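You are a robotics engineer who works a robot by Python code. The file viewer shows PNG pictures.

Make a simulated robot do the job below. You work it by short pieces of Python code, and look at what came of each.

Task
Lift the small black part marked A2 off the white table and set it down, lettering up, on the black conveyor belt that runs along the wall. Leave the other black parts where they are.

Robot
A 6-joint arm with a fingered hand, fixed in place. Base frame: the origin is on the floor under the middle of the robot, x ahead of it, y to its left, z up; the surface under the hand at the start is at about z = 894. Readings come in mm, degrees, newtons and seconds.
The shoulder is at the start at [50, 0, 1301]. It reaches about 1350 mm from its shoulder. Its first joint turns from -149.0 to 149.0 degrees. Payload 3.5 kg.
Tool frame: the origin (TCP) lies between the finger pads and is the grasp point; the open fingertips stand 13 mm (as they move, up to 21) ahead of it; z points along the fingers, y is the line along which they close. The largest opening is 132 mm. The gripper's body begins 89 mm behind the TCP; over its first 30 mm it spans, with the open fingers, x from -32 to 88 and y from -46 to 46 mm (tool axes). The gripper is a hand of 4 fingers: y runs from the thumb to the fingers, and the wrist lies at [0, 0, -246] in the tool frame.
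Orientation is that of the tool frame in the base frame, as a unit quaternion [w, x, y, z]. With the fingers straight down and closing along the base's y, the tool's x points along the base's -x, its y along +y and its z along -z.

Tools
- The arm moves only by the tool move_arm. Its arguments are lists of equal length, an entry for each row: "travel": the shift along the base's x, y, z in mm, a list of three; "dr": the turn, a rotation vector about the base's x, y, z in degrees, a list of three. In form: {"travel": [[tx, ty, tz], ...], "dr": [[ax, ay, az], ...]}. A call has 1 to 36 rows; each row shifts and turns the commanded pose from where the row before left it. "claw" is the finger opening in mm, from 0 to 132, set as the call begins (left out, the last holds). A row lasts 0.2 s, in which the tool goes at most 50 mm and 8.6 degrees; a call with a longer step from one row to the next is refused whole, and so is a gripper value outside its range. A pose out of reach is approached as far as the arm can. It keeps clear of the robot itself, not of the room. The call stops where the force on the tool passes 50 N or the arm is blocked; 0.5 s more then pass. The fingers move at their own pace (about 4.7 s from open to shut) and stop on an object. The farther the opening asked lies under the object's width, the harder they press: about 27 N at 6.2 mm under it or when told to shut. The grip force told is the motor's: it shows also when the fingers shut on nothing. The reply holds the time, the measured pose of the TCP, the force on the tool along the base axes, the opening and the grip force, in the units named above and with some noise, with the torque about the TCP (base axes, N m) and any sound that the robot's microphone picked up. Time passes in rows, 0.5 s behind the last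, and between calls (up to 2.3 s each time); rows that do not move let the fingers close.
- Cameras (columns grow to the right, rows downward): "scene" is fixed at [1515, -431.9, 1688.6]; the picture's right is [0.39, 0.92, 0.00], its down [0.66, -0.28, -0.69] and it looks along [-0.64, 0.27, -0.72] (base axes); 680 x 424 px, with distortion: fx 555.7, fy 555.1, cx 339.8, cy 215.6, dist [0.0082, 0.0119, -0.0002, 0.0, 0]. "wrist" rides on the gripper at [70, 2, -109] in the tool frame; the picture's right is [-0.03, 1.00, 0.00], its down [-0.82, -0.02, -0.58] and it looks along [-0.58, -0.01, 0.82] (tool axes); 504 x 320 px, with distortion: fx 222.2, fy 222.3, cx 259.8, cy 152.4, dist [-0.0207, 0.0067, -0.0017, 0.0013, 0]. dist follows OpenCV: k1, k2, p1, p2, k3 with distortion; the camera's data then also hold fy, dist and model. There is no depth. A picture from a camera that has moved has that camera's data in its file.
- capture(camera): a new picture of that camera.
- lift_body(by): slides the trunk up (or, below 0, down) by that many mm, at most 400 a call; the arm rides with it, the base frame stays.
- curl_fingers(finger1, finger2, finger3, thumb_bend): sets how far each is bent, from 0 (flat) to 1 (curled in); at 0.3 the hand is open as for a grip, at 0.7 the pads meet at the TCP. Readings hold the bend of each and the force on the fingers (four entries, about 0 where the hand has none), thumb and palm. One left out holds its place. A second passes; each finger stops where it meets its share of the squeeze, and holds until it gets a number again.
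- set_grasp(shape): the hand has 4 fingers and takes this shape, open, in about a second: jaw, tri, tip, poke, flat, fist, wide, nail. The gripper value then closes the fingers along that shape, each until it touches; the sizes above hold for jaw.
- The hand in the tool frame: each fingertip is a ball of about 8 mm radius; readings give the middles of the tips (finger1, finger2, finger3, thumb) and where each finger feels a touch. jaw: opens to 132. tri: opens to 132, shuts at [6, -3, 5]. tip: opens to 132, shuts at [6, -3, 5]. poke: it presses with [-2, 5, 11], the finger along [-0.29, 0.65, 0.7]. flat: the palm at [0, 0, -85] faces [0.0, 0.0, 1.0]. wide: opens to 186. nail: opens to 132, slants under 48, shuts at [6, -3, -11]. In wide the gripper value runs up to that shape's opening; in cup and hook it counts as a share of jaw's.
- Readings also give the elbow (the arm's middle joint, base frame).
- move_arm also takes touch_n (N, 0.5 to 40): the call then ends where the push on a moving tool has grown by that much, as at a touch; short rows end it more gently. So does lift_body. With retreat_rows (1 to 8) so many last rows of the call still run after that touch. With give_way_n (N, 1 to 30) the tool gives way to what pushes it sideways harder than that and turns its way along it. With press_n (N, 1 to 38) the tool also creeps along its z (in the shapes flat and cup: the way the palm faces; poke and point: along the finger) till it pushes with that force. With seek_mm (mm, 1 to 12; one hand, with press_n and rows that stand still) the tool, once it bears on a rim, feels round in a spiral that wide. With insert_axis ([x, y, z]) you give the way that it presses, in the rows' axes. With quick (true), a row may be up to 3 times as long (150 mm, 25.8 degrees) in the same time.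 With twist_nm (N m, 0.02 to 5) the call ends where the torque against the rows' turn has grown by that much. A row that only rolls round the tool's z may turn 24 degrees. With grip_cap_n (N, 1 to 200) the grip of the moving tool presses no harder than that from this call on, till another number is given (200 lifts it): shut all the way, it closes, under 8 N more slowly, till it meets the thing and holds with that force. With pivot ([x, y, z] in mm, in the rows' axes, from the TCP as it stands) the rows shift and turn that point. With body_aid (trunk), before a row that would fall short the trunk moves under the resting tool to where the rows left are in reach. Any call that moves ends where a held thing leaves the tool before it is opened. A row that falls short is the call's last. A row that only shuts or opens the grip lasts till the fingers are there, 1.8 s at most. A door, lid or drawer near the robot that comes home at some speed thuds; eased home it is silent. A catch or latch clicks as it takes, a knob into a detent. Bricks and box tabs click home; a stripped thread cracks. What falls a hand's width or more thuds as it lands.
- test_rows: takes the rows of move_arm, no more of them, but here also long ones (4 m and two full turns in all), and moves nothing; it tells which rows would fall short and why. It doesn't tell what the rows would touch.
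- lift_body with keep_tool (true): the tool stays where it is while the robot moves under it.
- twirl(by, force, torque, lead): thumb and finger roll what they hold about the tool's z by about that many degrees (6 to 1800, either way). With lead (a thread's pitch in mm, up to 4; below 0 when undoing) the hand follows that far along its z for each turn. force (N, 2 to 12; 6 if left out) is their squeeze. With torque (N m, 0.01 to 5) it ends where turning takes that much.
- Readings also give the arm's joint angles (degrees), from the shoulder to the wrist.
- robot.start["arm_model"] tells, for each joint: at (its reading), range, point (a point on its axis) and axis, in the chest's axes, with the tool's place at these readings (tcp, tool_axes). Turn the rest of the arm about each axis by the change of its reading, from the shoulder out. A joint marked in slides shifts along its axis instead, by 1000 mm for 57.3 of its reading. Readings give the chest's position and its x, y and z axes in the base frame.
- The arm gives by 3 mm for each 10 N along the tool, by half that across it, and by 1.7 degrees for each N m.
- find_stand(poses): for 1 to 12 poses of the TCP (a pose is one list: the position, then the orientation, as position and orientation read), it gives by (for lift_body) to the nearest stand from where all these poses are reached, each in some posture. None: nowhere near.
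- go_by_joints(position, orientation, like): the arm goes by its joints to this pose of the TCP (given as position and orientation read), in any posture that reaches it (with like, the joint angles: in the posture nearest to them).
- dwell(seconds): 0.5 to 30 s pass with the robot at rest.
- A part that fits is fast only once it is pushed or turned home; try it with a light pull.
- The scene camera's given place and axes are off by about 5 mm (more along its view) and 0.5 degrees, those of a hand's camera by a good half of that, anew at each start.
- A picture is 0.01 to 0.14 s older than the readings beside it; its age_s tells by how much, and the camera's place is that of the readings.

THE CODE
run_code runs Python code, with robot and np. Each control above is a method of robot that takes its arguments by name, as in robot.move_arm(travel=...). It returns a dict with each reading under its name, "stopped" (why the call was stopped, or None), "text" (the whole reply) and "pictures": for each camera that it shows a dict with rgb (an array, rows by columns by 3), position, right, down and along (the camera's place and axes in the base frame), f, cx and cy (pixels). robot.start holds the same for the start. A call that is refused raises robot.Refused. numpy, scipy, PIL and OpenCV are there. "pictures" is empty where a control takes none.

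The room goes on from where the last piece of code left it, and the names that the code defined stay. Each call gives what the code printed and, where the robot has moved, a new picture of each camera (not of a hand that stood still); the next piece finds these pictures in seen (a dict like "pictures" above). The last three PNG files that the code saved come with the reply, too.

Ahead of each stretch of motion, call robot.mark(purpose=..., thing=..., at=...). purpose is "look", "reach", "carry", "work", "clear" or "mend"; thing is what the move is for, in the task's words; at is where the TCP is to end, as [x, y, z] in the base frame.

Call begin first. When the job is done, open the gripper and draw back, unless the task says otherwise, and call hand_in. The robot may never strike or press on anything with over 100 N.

Request:
begin()

```text
The code runs in /workdir/runs/start0.
time: 0.0
position: [698.3, 49.9, 1053.5]
orientation: [0.0, 0.0, 1.0, 0.0]
ft_force: [0.1, -0.1, 0.5]
wrist_torque: [0.03, 0.01, 0.0]
gripper_width: 131.9
finger_force: 0.0
shape: jaw
bend: [0.3, 0.3, 0.3, 0.3]
finger forces: [0.1, 0.0, 0.0, 0.0, 0.1, 0.0]
fingertips: [[17.4, 73.6, 5.0], [-17.2, 74.0, 5.0], [-18.5, -73.4, 4.6], [17.7, -73.9, 5.3]]
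joint angles: [-4.4, 0.0, 4.9, 4.9, 0.0, -90.0, -85.6]
elbow: [599.3, 44.7, 1299.5]
trunk travel left (down, up): [-966.0, 4.0]
chest position: [0.6, 0.3, 1300.8]
chest axes: [[1.0, 0.0, 0.0], [0.0, 1.0, 0.0], [0.0, 0.0, 1.0]]
at 0 s; pictures: scene, wrist
```

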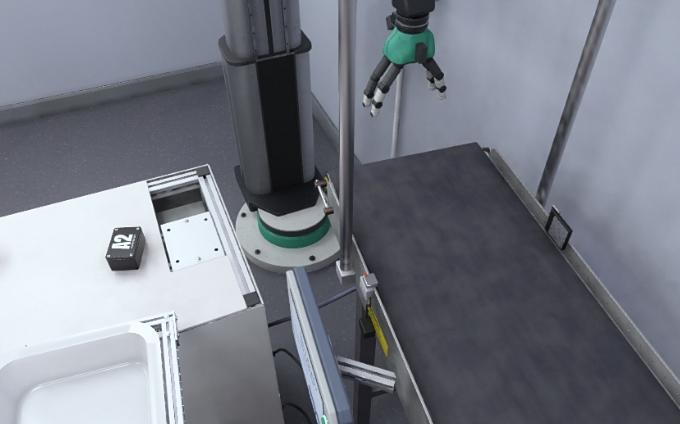

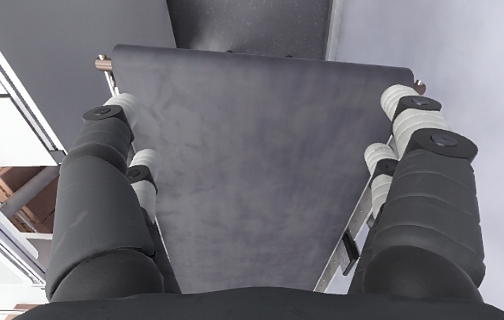

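```python
from PIL import Image
import cv2, json
s=robot.start
for k,v in s.items():
    if k!='pictures': print(k, v if k!='text' else '')
for c,p in s['pictures'].items():
    print(c,{k:(v if k!='rgb' else v.shape) for k,v in p.items()})
im=s['pictures']['scene']['rgb']
Image.fromarray(im).resize((2040,1272),Image.LANCZOS).save('scene0.png')
Image.fromarray(im[200:300,80:180]).resize((1000,1000),Image.BICUBIC).save('part0.png')
Image.fromarray(s['pictures']['wrist']['rgb']).resize((1512,960),Image.LANCZOS).save('wrist0.png')
```

```text
stopped None
text 
time 0.0
position [698.3, 49.9, 1053.5]
orientation [0.0, 0.0, 1.0, 0.0]
ft_force [0.1, -0.1, 0.5]
wrist_torque [0.03, 0.01, 0.0]
gripper_width 131.9
finger_force 0.0
shape jaw
bend [0.3, 0.3, 0.3, 0.3]
finger forces [0.1, 0.0, 0.0, 0.0, 0.1, 0.0]
fingertips [[17.4, 73.6, 5.0], [-17.2, 74.0, 5.0], [-18.5, -73.4, 4.6], [17.7, -73.9, 5.3]]
joint angles [-4.4, 0.0, 4.9, 4.9, 0.0, -90.0, -85.6]
elbow [599.3, 44.7, 1299.5]
trunk travel left (down, up) [-966.0, 4.0]
chest position [0.6, 0.3, 1300.8]
chest axes [[1.0, 0.0, 0.0], [0.0, 1.0, 0.0], [0.0, 0.0, 1.0]]
arm_model {'at': [-4.44, 0.01, 4.87, 4.87, -0.01, -90.0, -85.56], 'range': [[-147.0, 147.0], [0.0, 0.0], [0.0, 18.0], [0.0, 18.0], [-164.0, 164.0], [-115.0, 115.0], [-172.0, 172.0]], 'point': [[50.0, 0.0, -110.0], [50.0, 0.0, 0.0], [493.7, 34.4, 0.0], [598.4, 42.6, 0.0], [598.4, 42.6, 0.0], [698.1, 50.3, 0.0], [698.1, 50.3, -65.0]], 'axis': [[0.0, 0.0, -1.0], [0.0, 0.0, 0.0], [0.997, 0.0774, 0.0], [0.997, 0.0774, 0.0], [0.997, 0.0774, 0.0], [0.0774, -0.997, 0.0001], [0.0, -0.0001, -1.0]], 'slides': [False, False, True, True, False, False, False], 'tcp': [698.1, 50.3, -246.3], 'tool_axes': [[-1.0, 0.0, 0.0], [0.0, 1.0, -0.0001], [0.0, -0.0001, -1.0]]}
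scene {'position': array([1515. , -431.9, 1688.6]), 'right': array([0.3856, 0.9227, 0.    ]), 'down': array([ 0.6637, -0.2774, -0.6947]), 'along': array([-0.6409,  0.2679, -0.7193]), 'f': 555.7, 'cx': 339.8, 'cy': 215.6, 'fy': 555.1, 'dist': array([ 0.0082,  0.0119, -0.0002,  0.    ,  0.    ]), 'model': 'radial', 'age_s': 0.093, 'rgb': (424, 680, 3)}
wrist {'position': array([ 626.7,   53.6, 1162.8]), 'right': array([2.540e-02, 9.997e-01, 8.000e-04]), 'down': array([ 0.8165, -0.0212,  0.577 ]), 'along': array([ 0.5768, -0.014 , -0.8167]), 'f': 222.2, 'cx': 259.8, 'cy': 152.4, 'fy': 222.3, 'dist': array([-0.0207,  0.0067, -0.0017,  0.0013,  0.    ]), 'model': 'radial', 'age_s': 0.095, 'rgb': (320, 504, 3)}
at 0 s; pictures: part0.png, wrist0.png
```

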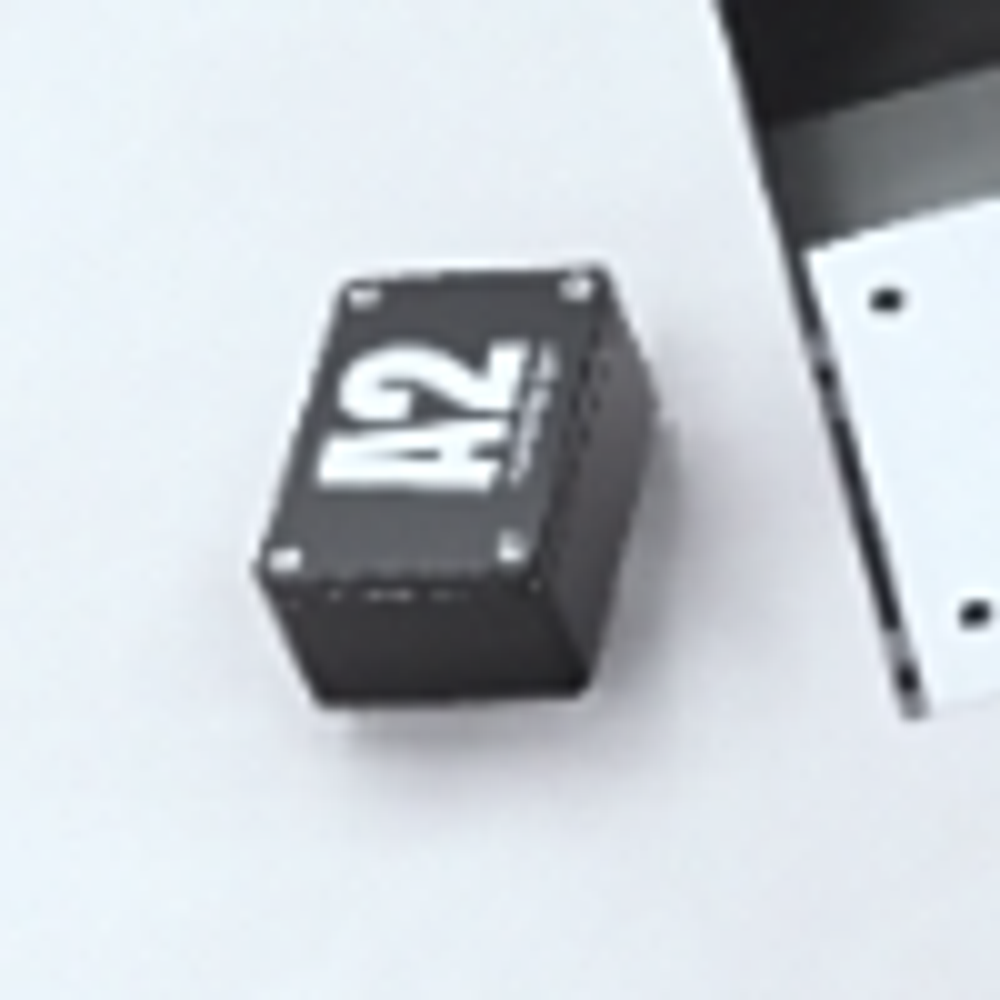

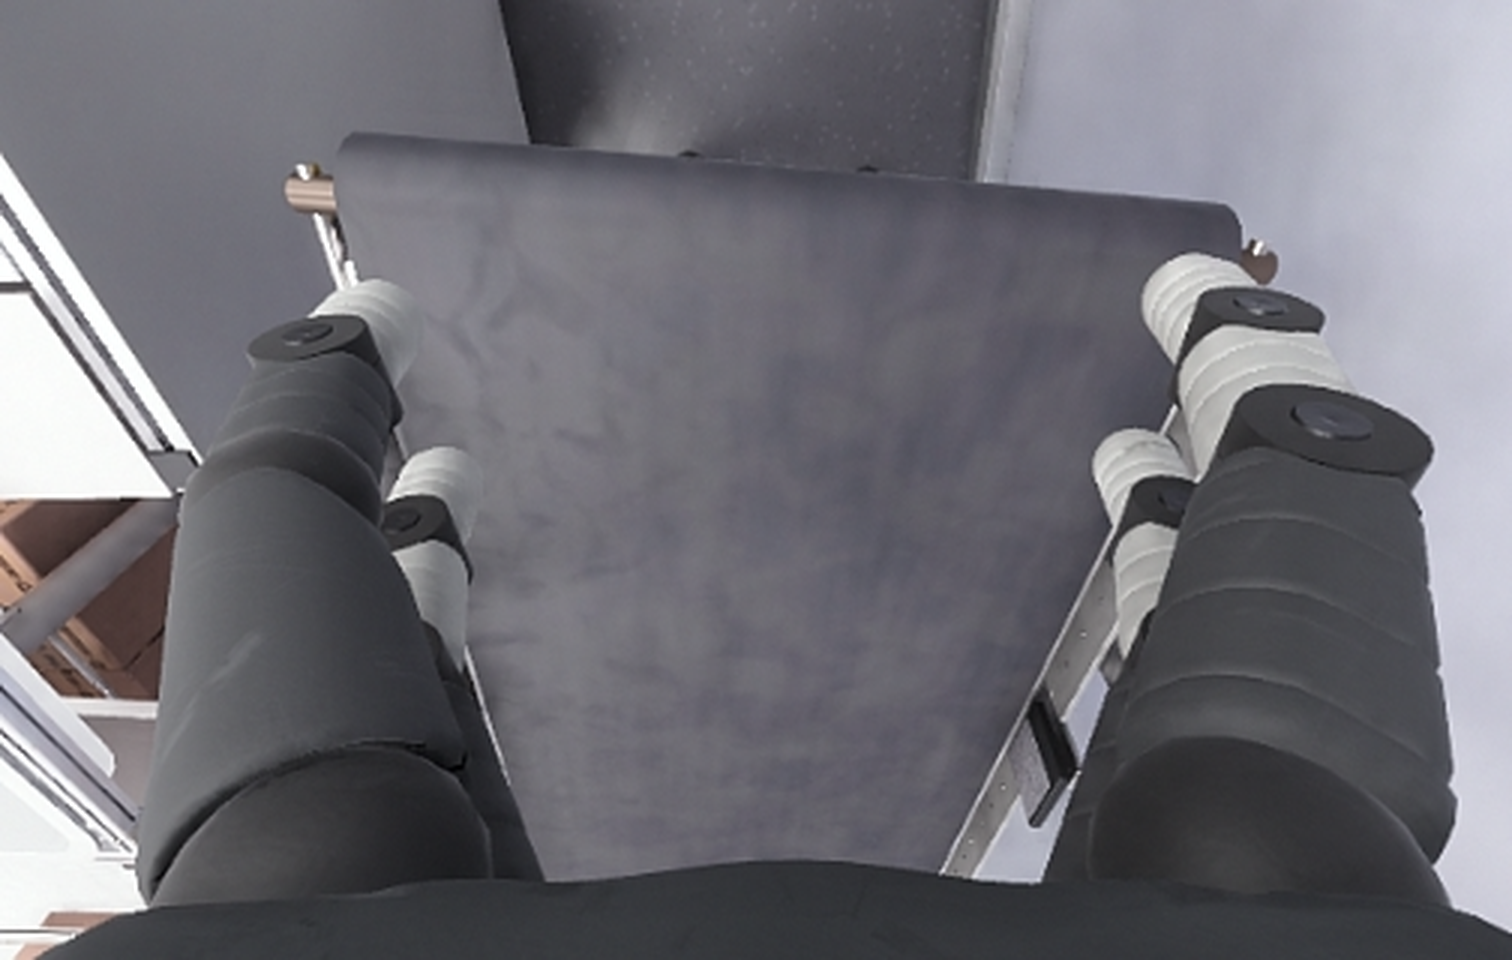

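View /workdir/runs/start0/scene0.png

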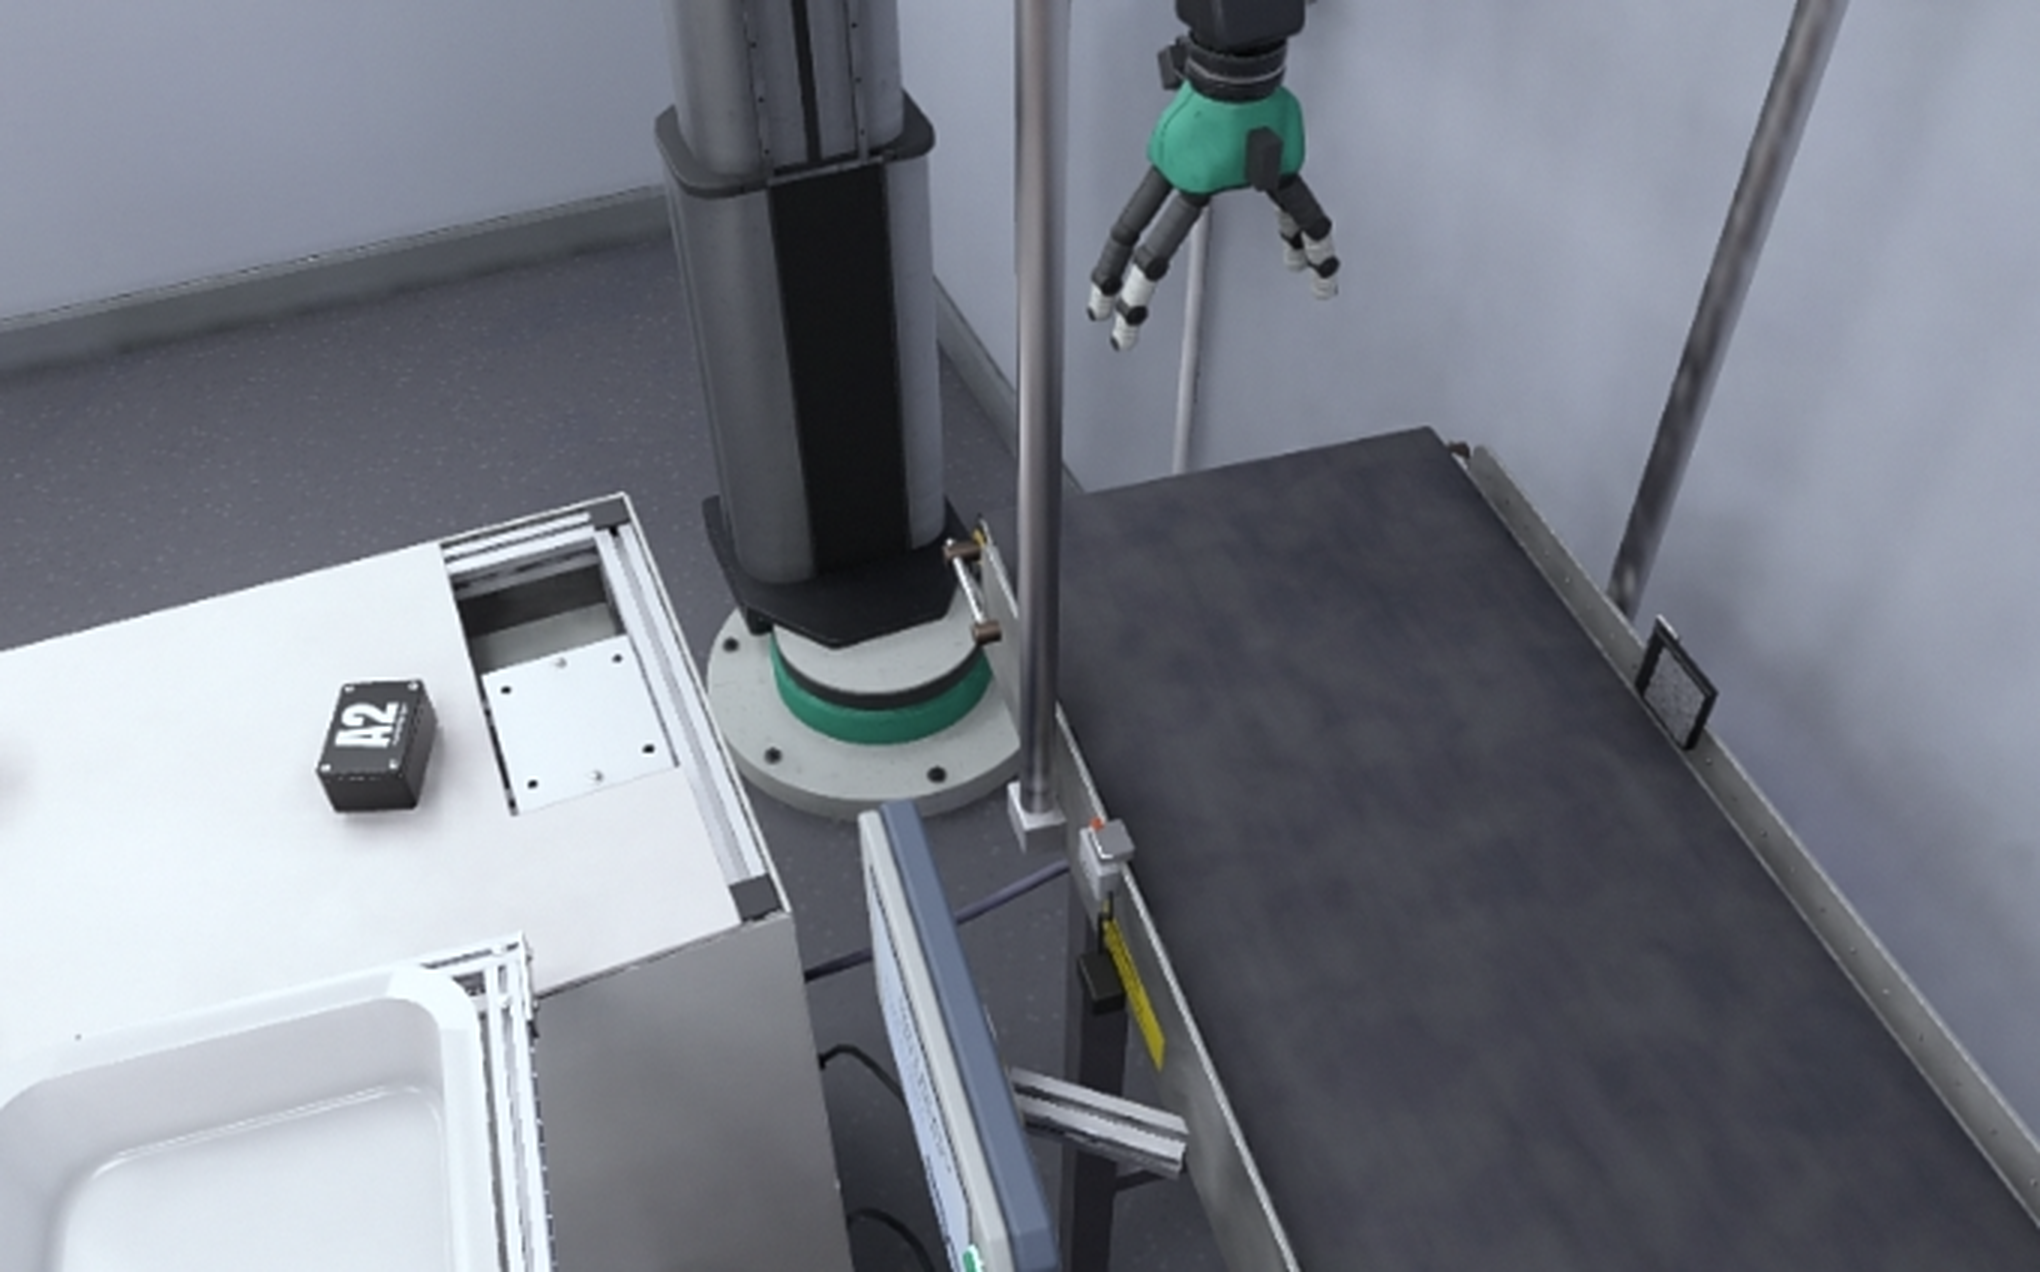

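```python
def K(p): return np.array([[p['f'],0,p['cx']],[0,p.get('fy',p['f']),p['cy']],[0,0,1.]])
def Rm(p): return np.stack([p['right'],p['down'],p['along']],1)
def ray(p,uv):
    n=cv2.undistortPoints(np.array([[uv]],float),K(p),np.array(p['dist'],float))[0,0]
    d=Rm(p)@np.array([n[0],n[1],1.]); return np.array(p['position'],float),d/np.linalg.norm(d)
def onz(p,uv,z):
    o,d=ray(p,uv); return o+d*(z-o[2])/d[2]
def proj(p,P):
    P=np.atleast_2d(np.array(P,float)); c=(P-p['position'])@Rm(p)
    return cv2.projectPoints(c,np.zeros(3),np.zeros(3),K(p),np.array(p['dist'],float))[0][:,0]
def tri(obs):
    A=np.zeros((3,3));b=np.zeros(3)
    for p,uv in obs:
        o,d=ray(p,uv);M=np.eye(3)-np.outer(d,d);A+=M;b+=M@o
    X=np.linalg.solve(A,b)
    return X,[np.round(proj(p,X)[0]-uv,1) for p,uv in obs]
np.set_printoptions(precision=1,suppress=True)
S=s['pictures']['scene'];W=s['pictures']['wrist']
u=lambda x,y:((x+.5)/3-.5,(y+.5)/3-.5)
print('left bolt',tri([(S,u(950,543)),(W,u(307,172))]))
print('right cyl',tri([(S,u(1460,450)),(W,u(1260,262))]))
print('table cap',tri([(S,u(755,897)),(W,u(172,468))]))
print('table cutout corner',tri([(S,u(678,766)),(W,u(28,288))]))
print('reflector top',tri([(S,u(1717,692)),(W,u(1062,785))]))
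for z in (800,830,860,894):
    print(z,'pole base',onz(S,u(1037,808),z),'part bot',onz(S,u(375,808),z),'part top',onz(S,u(372,728),z+35))
for q in [(1087,493),(1430,428),(1300,1272),(2040,1240),(1060,700)]:
    print('belt',onz(S,u(*q),894))
for q in [(345,135),(1235,205),(545,880),(945,870)]:
    print('belt W',onz(W,u(*q),894))
tips=np.array(s['fingertips'])*[-1,1,-1]+s['position']
print(proj(S,tips)*3+1)
print(proj(W,tips)*3+1)
```

```text
left bolt (array([ 680.5, -137.4,  881.7]), [array([0.2, 0.1]), array([-0.3, -0.2])])
right cyl (array([728.8, 260. , 878.4]), [array([0., 0.]), array([ 0., -0.])])
table cap (array([ 872.1, -349.3,  814.4]), [array([-1.3, -0.7]), array([1.9, 0.4])])
table cutout corner (array([ 748.7, -365.1,  813.7]), [array([-0.1, -0. ]), array([0.1, 0. ])])
reflector top (array([1045.3,  223.2,  939. ]), [array([-0.2,  0.2]), array([0.3, 0.2])])
800 pole base [ 867.1 -148.9  800. ] part bot [ 694.1 -562.4  800. ] part top [ 654.6 -549.6  835. ]
830 pole base [ 888.9 -158.4  830. ] part bot [ 721.8 -558.   830. ] part top [ 684.9 -545.4  865. ]
860 pole base [ 910.8 -168.   860. ] part bot [ 749.5 -553.6  860. ] part top [ 715.1 -541.3  895. ]
894 pole base [ 935.6 -178.8  894. ] part bot [ 780.9 -548.6  894. ] part top [ 749.4 -536.6  929. ]
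belt [681.  -30.7 894. ]
belt [712.7 240.3 894. ]
belt [1248.9 -173.4  894. ]
belt [1373.2  169.7  894. ]
belt [ 859.9 -130.5  894. ]
belt W [ 666.  -108.9  894. ]
belt W [700.1 230.  894. ]
belt W [1283.  -178.4  894. ]
belt W [1270.3  184.   894. ]
[[1298.8  264.6]
 [1324.6  291. ]
 [1126.9  341.7]
 [1102.9  312.9]]
[[1162.7  333.3]
 [1115.7  481.3]
 [ 441.2  500.9]
 [ 379.6  350.1]]
at 0 s; pictures: none, as the robot has not moved
```

```python
from scipy.optimize import least_squares
from scipy.spatial.transform import Rotation as Rot
c10=lambda x,y:(80+(x+.5)/10-.5,200+(y+.5)/10-.5)
def corners(q,z0):
    x,y,a,L,Wd,H=q
    e1=np.array([np.cos(a),np.sin(a),0]);e2=np.array([-np.sin(a),np.cos(a),0])
    return {(i,j,k):np.array([x,y,z0])+i*L/2*e1+j*Wd/2*e2+[0,0,k*H] for i in(-1,1) for j in(-1,1) for k in(0,1)}
ob={(-1,-1,1):c10(338,272),(-1,1,1):c10(606,258),(1,1,1):c10(535,572),(1,-1,1):c10(250,580),(1,-1,0):c10(316,714),(1,1,0):c10(592,702),(-1,1,0):c10(664,396)}
def res(q):
    C=corners(q,814);return np.concatenate([proj(S,C[k])[0]-v for k,v in ob.items()])
r=least_squares(res,[680,-548,0,80,55,35]);q0=r.x
print(q0,np.degrees(q0[2]),r.fun)
for nm,q in dict(bin_corner=(525,935),bin_l=(0,1060),mon_top=(885,805)).items():
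    print(nm,[onz(S,u(*q),z) for z in (814,900,1000,1100)])
```

```text
[ 672.1 -547.4   -0.3   82.    54.    42.1] -18.609085244782477 [ 0.2  0.1  0.4  0.1 -0.  -0.5  0.   0.2 -0.2  0.3 -0.1 -0.  -0.3 -0.1]
bin_corner [array([ 846.8, -488. ,  814. ]), array([ 912.5, -482.5,  900. ]), array([ 988.9, -476.1, 1000. ]), array([1065.3, -469.6, 1100. ])]
bin_l [array([ 815.4, -787.5,  814. ]), array([ 884.2, -752.5,  900. ]), array([ 964.2, -711.9, 1000. ]), array([1044.2, -671.2, 1100. ])]
mon_top [array([ 835.7, -246.1,  814. ]), array([ 902.5, -264.3,  900. ]), array([ 980.2, -285.6, 1000. ]), array([1057.9, -306.8, 1100. ])]
at 0 s; pictures: none, as the robot has not moved
```

```python
def smooth(n):
    t=np.linspace(0,1,n+1);return t*t*(3-2*t)
p0=np.array(s['position']);p1=np.array([672,-547,935.])
n=22
a=smooth(n)
P=p0+(p1-p0)*a[:,None]
P[:,2]=p0[2]+(p1[2]-p0[2])*a**2.5
yaw=-18.6*a
trav=np.diff(P,axis=0);dr=[[0,0,d] for d in np.diff(yaw)]
print(np.linalg.norm(trav,axis=1).max())
t=robot.test_rows(travel=trav.tolist()+[[0,0,-95]],dr=dr+[[0,0,0]]);print(t['text'])
```

```text
41.37917483152708
would fall short: row 7, 8, 9, 10, 11, 12, 13, 14, 15, 16, 17, 18, 19, 20, 21, 22, 23 (row 7: the arm can't take that pose from this posture; short by 35.0 mm and 1.0 degrees; no clear posture reaches the last pose from here; with body_aid the robot looks for a place from which the rows are in reach)
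fingertips at the last pose, as now bent (base frame): [[678.0, -471.0, 836.0], [712.0, -483.0, 836.0], [665.0, -623.0, 836.0], [631.0, -611.0, 836.0]]
at 0 s; pictures: scene, wrist
```

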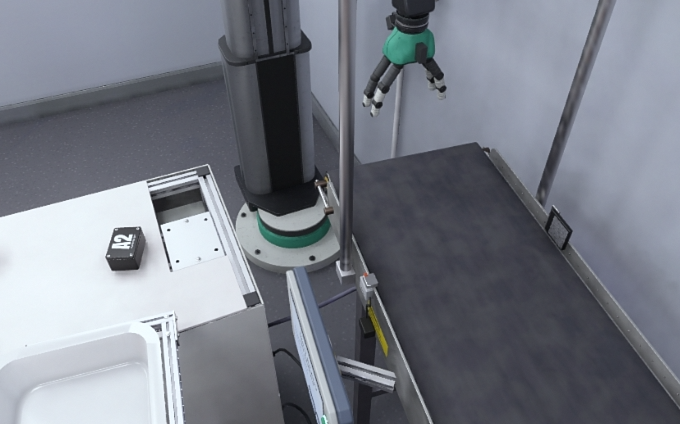

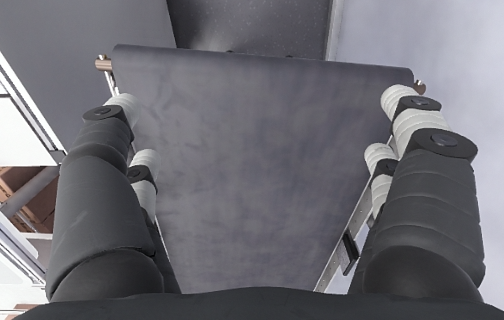

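```python
tv=trav.copy();tv[:,2]=0
print(robot.test_rows(travel=tv.tolist(),dr=dr)['text'])
for dz in (-3,-10,-30,-60,-100):
    print(dz,robot.test_rows(travel=[[0,0,dz]],dr=[[0,0,0]])['text'])
def quat(yaw):
    r=Rot.from_euler('z',yaw,degrees=True)*Rot.from_quat([0,1,0,0]);x,y,z,w=r.as_quat();return [w,x,y,z]
for z in (1053,935,840):
    print(z,robot.find_stand(poses=[[672,-547,z]+quat(-18.6)])['text'])
print(robot.find_stand(poses=[[672,-547,z]+quat(-18.6) for z in (935,840)])['text'])
```

```text
every row is in reach
fingertips at the last pose, as now bent (base frame): [[678.0, -471.0, 1049.0], [712.0, -483.0, 1049.0], [665.0, -623.0, 1049.0], [631.0, -611.0, 1049.0]]
-3 every row is in reach
fingertips at the last pose, as now bent (base frame): [[680.0, 124.0, 1046.0], [716.0, 124.0, 1046.0], [716.0, -24.0, 1046.0], [680.0, -24.0, 1046.0]]
-10 would fall short: row 1 (row 1: the arm can't take that pose from this posture; short by 10.0 mm and 0.0 degrees; no clear posture reaches the last pose from here; with body_aid the robot looks for a place from which the rows are in reach)
fingertips at the last pose, as now bent (base frame): [[680.0, 124.0, 1039.0], [716.0, 124.0, 1039.0], [716.0, -24.0, 1039.0], [680.0, -24.0, 1039.0]]
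-30 would fall short: row 1 (row 1: the arm can't take that pose from this posture; short by 30.0 mm and 0.0 degrees; no clear posture reaches the last pose from here; with body_aid the robot looks for a place from which the rows are in reach)
fingertips at the last pose, as now bent (base frame): [[680.0, 124.0, 1019.0], [716.0, 124.0, 1019.0], [716.0, -24.0, 1019.0], [680.0, -24.0, 1019.0]]
-60 would fall short: row 1 (row 1: the arm can't take that pose from this posture; short by 60.0 mm and 0.0 degrees; no clear posture reaches the last pose from here; with body_aid the robot looks for a place from which the rows are in reach)
fingertips at the last pose, as now bent (base frame): [[680.0, 124.0, 989.0], [716.0, 124.0, 989.0], [716.0, -24.0, 989.0], [680.0, -24.0, 989.0]]
-100 would fall short: row 1 (row 1: the arm can't take that pose from this posture; short by 99.0 mm and 0.0 degrees; the last pose is in reach with the trunk moved by -100.0 mm; with body_aid the robot looks for a place from which the rows are in reach)
fingertips at the last pose, as now bent (base frame): [[680.0, 124.0, 949.0], [716.0, 124.0, 949.0], [716.0, -24.0, 949.0], [680.0, -24.0, 949.0]]
1053 by: 0.0
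935 by: None
840 by: None
by: None
at 0 s; pictures: scene, wrist
```

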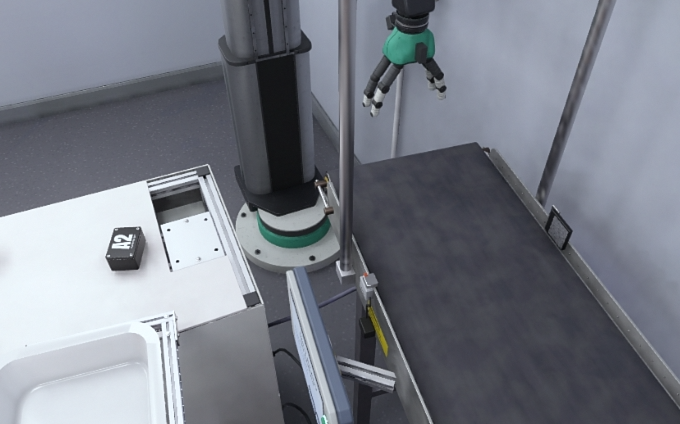

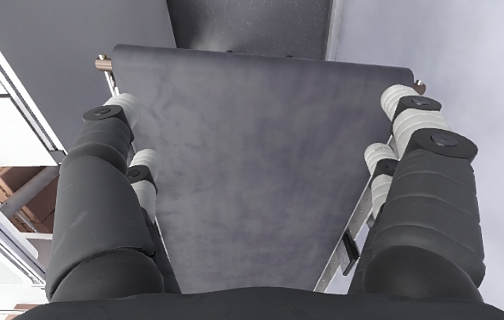

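```python
robot.mark(purpose="reach",thing="small black part marked A2",at=[672,-547,836])
r1=robot.move_arm(travel=tv.tolist(),dr=dr,claw=88)
print(r1['text'])
```

```text
time: 4.9
position: [670.5, -546.6, 1055.4]
orientation: [0.0, 0.161, 0.987, 0.0]
ft_force: [-0.3, -1.5, 0.7]
wrist_torque: [-0.02, 0.01, -0.03]
gripper_width: 85.1
finger_force: 0.2
shape: jaw
bend: [0.43, 0.43, 0.44, 0.45]
finger forces: [0.0, 0.1, 0.0, 0.0, 0.1, 0.1]
fingertips: [[17.8, 52.3, 6.1], [-17.9, 51.8, 6.8], [-17.9, -52.1, 5.8], [18.5, -52.0, 5.0]]
joint angles: [41.4, 0.0, 10.0, 10.0, -0.1, -90.1, -112.8]
elbow: [598.6, -483.3, 1302.3]
joints allow a turn about the tool's z of: [280.0, -60.0]
trunk travel left (down, up): [-966.0, 4.0]
chest position: [0.6, 0.1, 1300.8]
chest axes: [[1.0, 0.0, 0.0], [0.0, 1.0, 0.0002], [0.0, -0.0002, 1.0]]
at 5 s; pictures: scene, wrist
```

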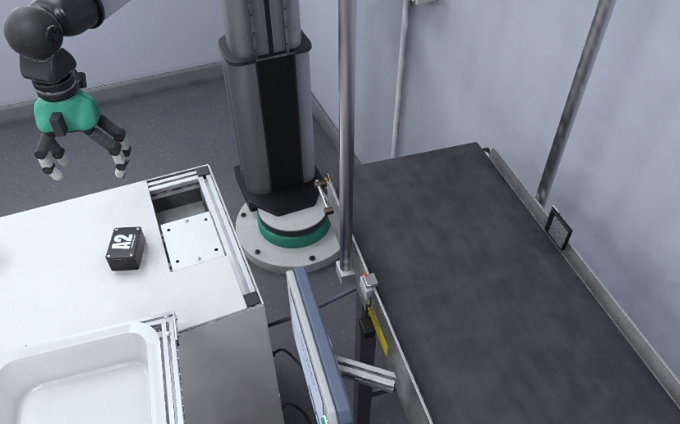

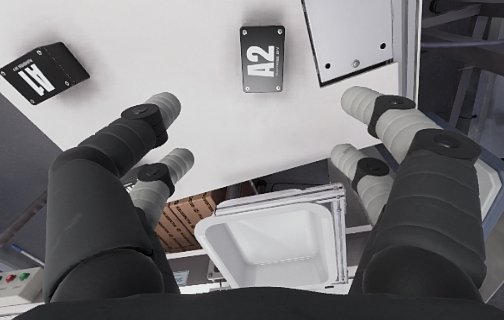

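```python
W1=seen['wrist'];S1=seen['scene']
print({k:(v if k!='rgb' else 0) for k,v in W1.items()})
crop=np.array(Image.fromarray(W1['rgb'][10:110,212:312]).resize((1000,1000),Image.BICUBIC))
C=corners(q0,814)
for k,v in C.items():
    x,y=(proj(W1,v)[0]-[212,10]+.5)*10
    cv2.circle(crop,(int(x),int(y)),5,(255,0,0) if k[2] else (0,200,0),-1)
Image.fromarray(crop).save('w1.png')
```

```text
{'position': array([ 605.8, -523.6, 1162.5]), 'right': array([ 0.3,  0.9, -0. ]), 'down': array([ 0.8, -0.3,  0.6]), 'along': array([ 0.5, -0.2, -0.8]), 'f': 222.2, 'cx': 259.8, 'cy': 152.4, 'fy': 222.3, 'dist': array([-0.,  0., -0.,  0.,  0.]), 'model': 'radial', 'age_s': 0.083, 'rgb': 0}
at 5 s; pictures: w1.png
```

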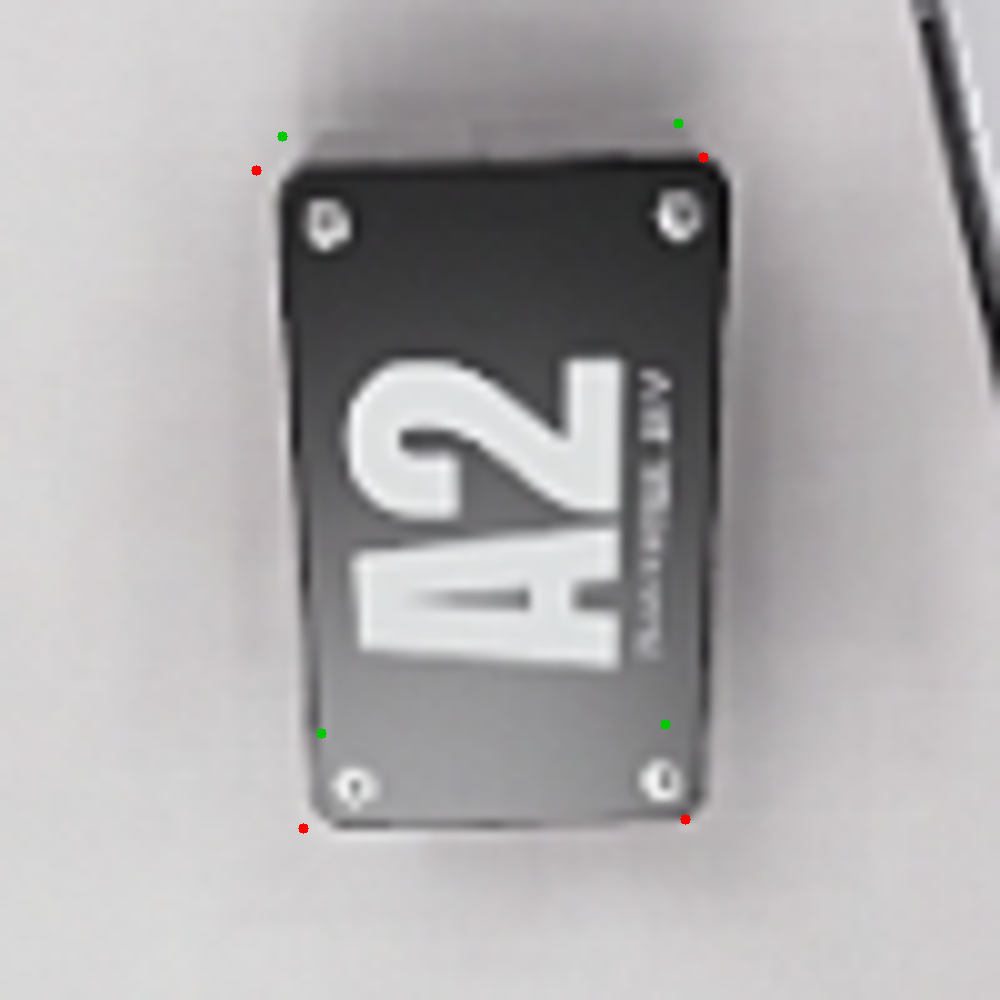

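```python
w10=lambda x,y:(212+(x+.5)/10-.5,10+(y+.5)/10-.5)
X=[]
for a_,b_ in [((364,295),(326,223)),((578,286),(679,215)),((513,548),(662,780)),((285,558),(354,787))]:
    x,e=tri([(S,c10(*a_)),(W1,w10(*b_))]);X.append(x);print(x,e)
X=np.array(X);c=X.mean(0);print(c)
e=(X[2]+X[3]-X[0]-X[1]);print(np.degrees(np.arctan2(e[1],e[0])))
def Rtool(r):
    w,x,y,z=r['orientation'];return Rot.from_quat([x,y,z,w]).as_matrix()
print('in tool',Rtool(r1).T@(c-r1['position']))
tips=np.array(r1['fingertips'])@Rtool(r1).T+r1['position']
im=np.array(Image.fromarray(W1['rgb']).resize((1512,960),Image.LANCZOS))
for x,y in proj(W1,tips)*3+1: cv2.circle(im,(int(x),int(y)),5,(255,0,0),-1)
Image.fromarray(im).save('w1b.png')
```

```text
[ 632.9 -555.2  855.9] [array([ 0.5, -0.1]), array([-0.8,  0.4])]
[ 647.  -514.6  856.1] [array([ 0.6, -0.2]), array([-1. ,  0.5])]
[ 713.3 -537.1  856.1] [array([ 0.5, -0.1]), array([-0.6,  0.3])]
[ 699.3 -578.1  856.4] [array([ 0.6, -0.1]), array([-0.7,  0.3])]
[ 673.1 -546.2  856.1]
-18.933182461312487
in tool [ -2.3   1.2 199.3]
at 5 s; pictures: w1b.png
```

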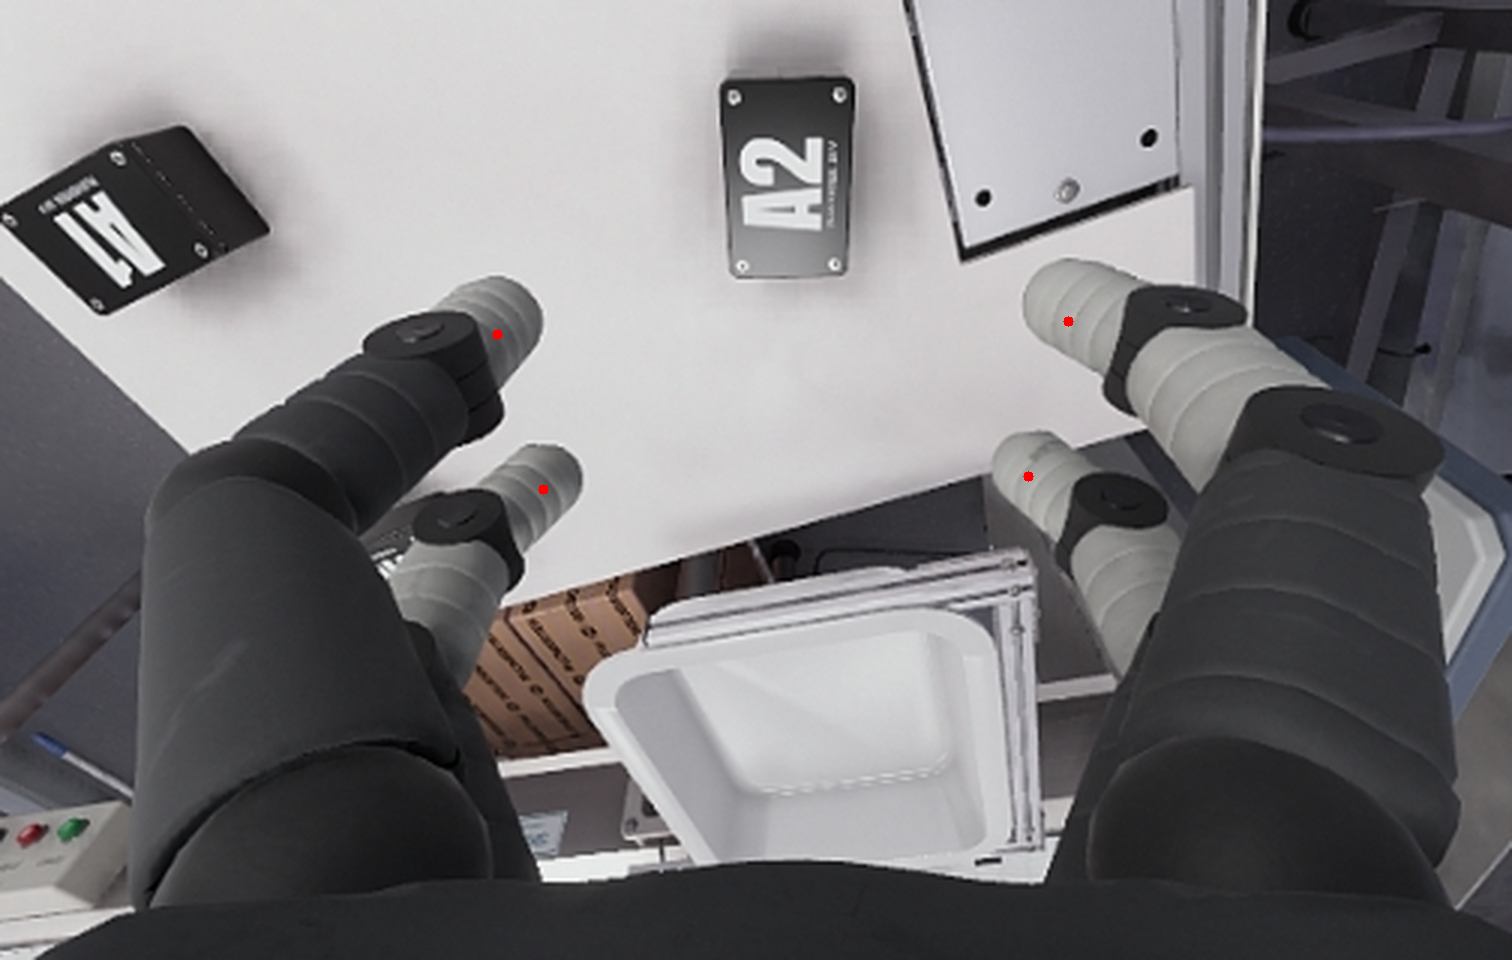

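```python
print('bin',tri([(S,u(525,935)),(W1,u(1027,550))]))
robot.mark(purpose="reach",thing="small black part marked A2",at=[672,-547,842])
r2=robot.lift_body(by=-212)
print(r2['text'])
```

```text
bin (array([ 899.5, -482.5,  883.1]), [array([ 0.6, -0.2]), array([-0.6,  0.2])])
time: 7.6
position: [672.2, -547.8, 842.4]
orientation: [0.0, 0.161, 0.987, 0.0]
ft_force: [-0.4, -0.3, -0.5]
wrist_torque: [0.0, 0.0, 0.05]
gripper_width: 85.1
finger_force: 0.1
shape: jaw
bend: [0.43, 0.43, 0.44, 0.45]
finger forces: [0.0, 0.1, 0.1, 0.1, 0.0, 0.0]
fingertips: [[17.8, 52.3, 6.1], [-17.9, 51.8, 6.8], [-17.9, -52.1, 5.8], [18.5, -52.0, 5.0]]
joint angles: [41.4, 0.0, 10.0, 10.0, -0.1, -90.1, -112.8]
elbow: [595.9, -480.6, 1092.2]
trunk travel left (down, up): [-754.0, 216.0]
chest position: [0.6, 0.7, 1088.2]
chest axes: [[1.0, 0.0, 0.0], [0.0, 1.0, 0.0], [0.0, 0.0, 1.0]]
at 8 s; pictures: scene, wrist
```

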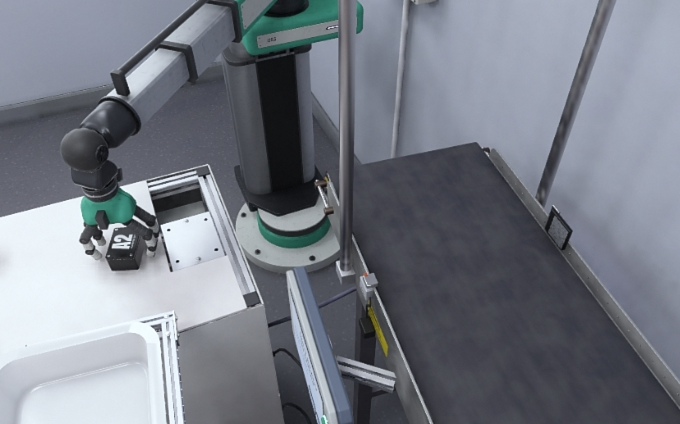

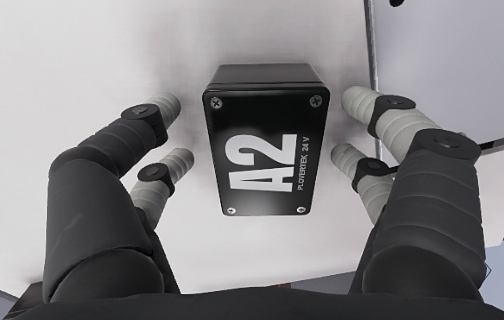

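```python
W2=seen['wrist']
Z=lambda n:[[0,0,0]]*n
r3=robot.move_arm(travel=Z(2),dr=Z(2),claw=44,grip_cap_n=20)
print(r3['text'])
```

```text
time: 9.2
position: [672.3, -547.8, 842.8]
orientation: [0.0, 0.161, 0.987, 0.0]
ft_force: [-0.3, 0.2, 0.0]
mean force: [-0.06, -0.05, -0.11]
wrist_torque: [0.0, 0.0, 0.0]
gripper_width: 48.9
finger_force: 19.6
shape: jaw
bend: [0.56, 0.56, 0.55, 0.55]
finger forces: [18.0, 18.1, 17.9, 0.0, 18.3, 0.0]
fingertips: [[17.9, 32.4, 4.4], [-17.8, 31.6, 5.1], [-18.2, -33.3, 5.3], [18.2, -32.3, 5.1]]
touch: [[18.0, 26.9, 4.6], [-18.4, 27.1, 5.1], [-18.2, -27.3, 4.4], [18.1, -28.3, 5.5]]
joint angles: [41.4, 0.0, 10.0, 10.0, -0.1, -90.1, -112.8]
elbow: [595.9, -480.6, 1092.2]
joints allow a turn about the tool's z of: [280.0, -60.0]
trunk travel left (down, up): [-754.0, 216.0]
chest position: [0.6, 0.7, 1088.6]
chest axes: [[1.0, 0.0, 0.0], [0.0, 1.0, 0.0], [0.0, 0.0, 1.0]]
at 9 s; pictures: scene, wrist
```

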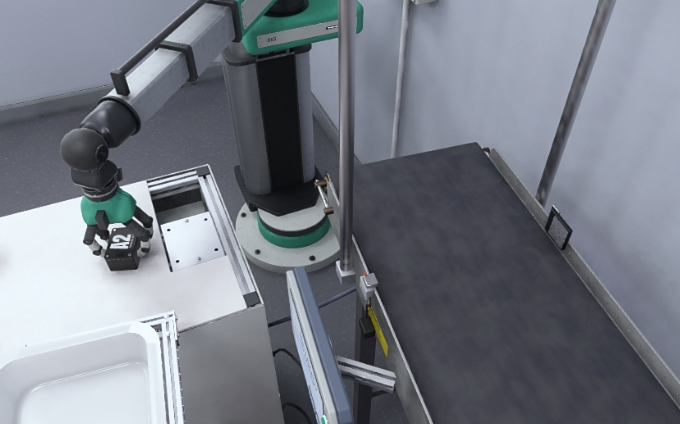

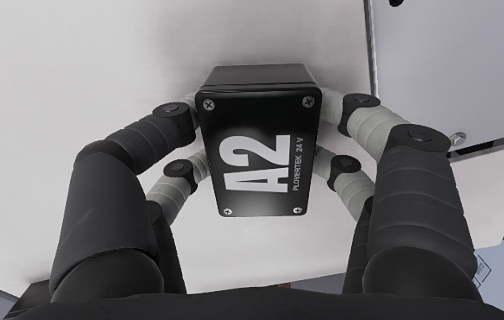

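```python
W3=seen['wrist']
g=lambda p:cv2.GaussianBlur(p['rgb'].astype(np.float32).mean(2),(0,0),1.5)[200:360,440:520]
print('belt texture corr',np.corrcoef(g(S).ravel(),g(seen['scene']).ravel())[0,1])
robot.mark(purpose="carry",thing="small black part marked A2",at=[805,48,922])
r4=robot.lift_body(by=160)
print(r4['text'])
```

```text
belt texture corr 0.9552264090539045
time: 11.6
position: [671.2, -547.2, 1001.5]
orientation: [0.0, 0.161, 0.987, 0.0]
ft_force: [0.7, 0.3, -1.0]
wrist_torque: [-0.03, -0.01, 0.0]
gripper_width: 48.9
finger_force: 19.2
shape: jaw
bend: [0.56, 0.56, 0.55, 0.55]
finger forces: [18.2, 18.1, 17.8, 0.0, 18.3, 0.0]
fingertips: [[17.9, 32.4, 4.4], [-17.8, 31.6, 5.1], [-18.2, -33.3, 5.3], [18.2, -32.3, 5.1]]
touch: [[17.7, 27.5, 4.8], [-18.5, 26.8, 5.5], [-18.0, -28.2, 5.3], [17.7, -27.8, 4.9]]
joint angles: [41.4, 0.0, 10.0, 10.0, -0.1, -90.1, -112.8]
elbow: [592.9, -482.7, 1247.8]
trunk travel left (down, up): [-914.0, 56.0]
chest position: [-0.0, -0.6, 1249.1]
chest axes: [[1.0, 0.0, 0.0], [0.0, 1.0, 0.0], [0.0, 0.0, 1.0]]
at 12 s; pictures: scene, wrist
```

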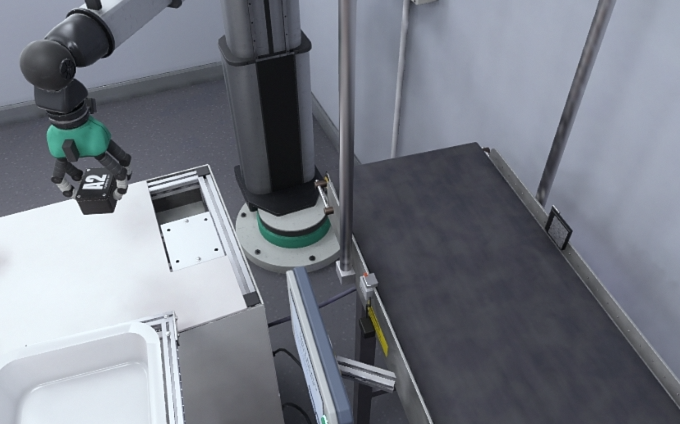

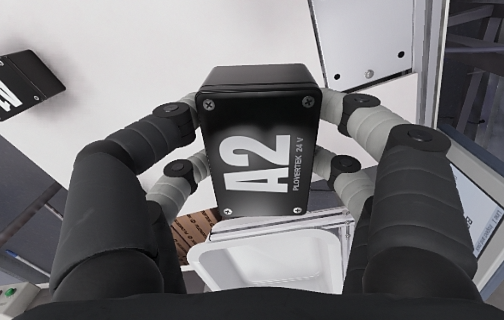

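```python
A=np.array([672,-547.]);B=np.array([660,-70.]);Cc=np.array([810,48.])
tt=np.linspace(0,1,400)[:,None];cur=(1-tt)**2*A+2*tt*(1-tt)*B+tt**2*Cc
L=np.r_[0,np.cumsum(np.linalg.norm(np.diff(cur,axis=0),axis=1))]
a=smooth(24);PP=np.stack([np.interp(a*L[-1],L,cur[:,i]) for i in(0,1)],1)
print('pole clearance',min(np.linalg.norm(cur-p,axis=1).min() for p in([867,-149],[890,-160])))
tv2=np.c_[np.diff(PP,axis=0),np.zeros(24)];dr2=[[0,0,d] for d in np.diff(13*a)]
t=robot.test_rows(travel=tv2.tolist(),dr=dr2);print(t['text'])
if 'every row' in t['text']:
    robot.mark(purpose="carry",thing="small black part marked A2",at=[810,48,922])
    r5=robot.move_arm(travel=tv2.tolist(),dr=dr2);print(r5['text'])
```

```text
pole clearance 157.62040413382005
every row is in reach
fingertips at the last pose, as now bent (base frame): [[795.0, 81.0, 997.0], [831.0, 78.0, 997.0], [824.0, 13.0, 997.0], [788.0, 17.0, 997.0]]
time: 12.6
position: [669.6, -512.2, 1002.7]
orientation: [-0.001, 0.157, 0.988, -0.001]
ft_force: [-0.6, -0.4, 0.7]
wrist_torque: [0.0, 0.0, -0.01]
gripper_width: 43.7
finger_force: 0.1
shape: jaw
bend: [0.57, 0.57, 0.57, 0.57]
finger forces: [0.0, 0.0, 0.0, 0.0, 0.0, 0.0]
fingertips: [[18.4, 29.7, 5.1], [-18.1, 28.8, 4.7], [-18.2, -28.7, 5.3], [17.4, -30.0, 4.6]]
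joint angles: [39.6, 0.0, 9.3, 9.3, -0.1, -90.0, -111.6]
elbow: [591.3, -451.6, 1247.9]
joints allow a turn about the tool's z of: [280.0, -60.0]
trunk travel left (down, up): [-914.0, 56.0]
chest position: [-0.1, -0.6, 1249.1]
chest axes: [[1.0, 0.0, 0.0], [0.0, 1.0, 0.0], [0.0, 0.0, 1.0]]
heard: thud
stopped in row 4: the held thing left the tool; the commanded pose is now the measured one
at 13 s; pictures: scene, wrist
```

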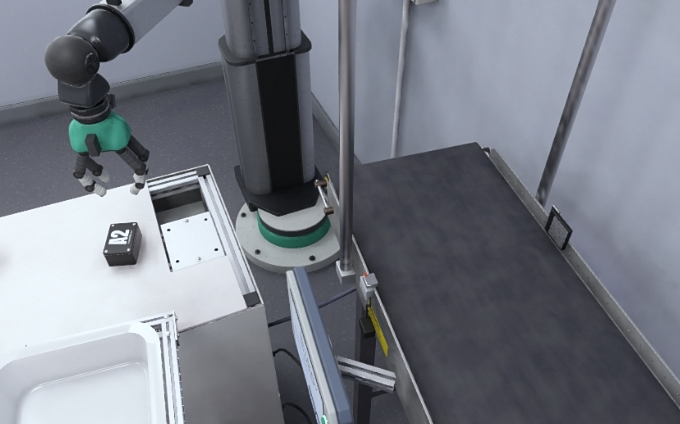

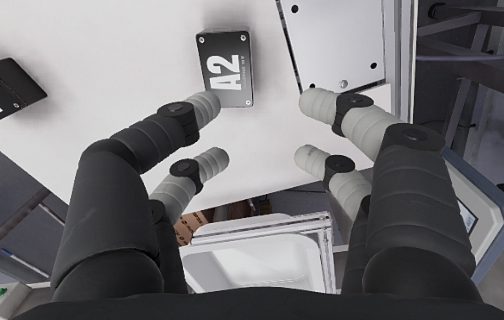

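```python
W5=robot.capture(camera='wrist')['pictures']['wrist'];S5=robot.capture(camera='scene')['pictures']['scene']
Image.fromarray(W5['rgb'][20:120,175:275]).resize((1000,1000),Image.BICUBIC).save('w5.png')
Image.fromarray(S5['rgb'][200:300,80:180]).resize((1000,1000),Image.BICUBIC).save('s5.png')
```

```text
at 13 s; pictures: w5.png, s5.png
```

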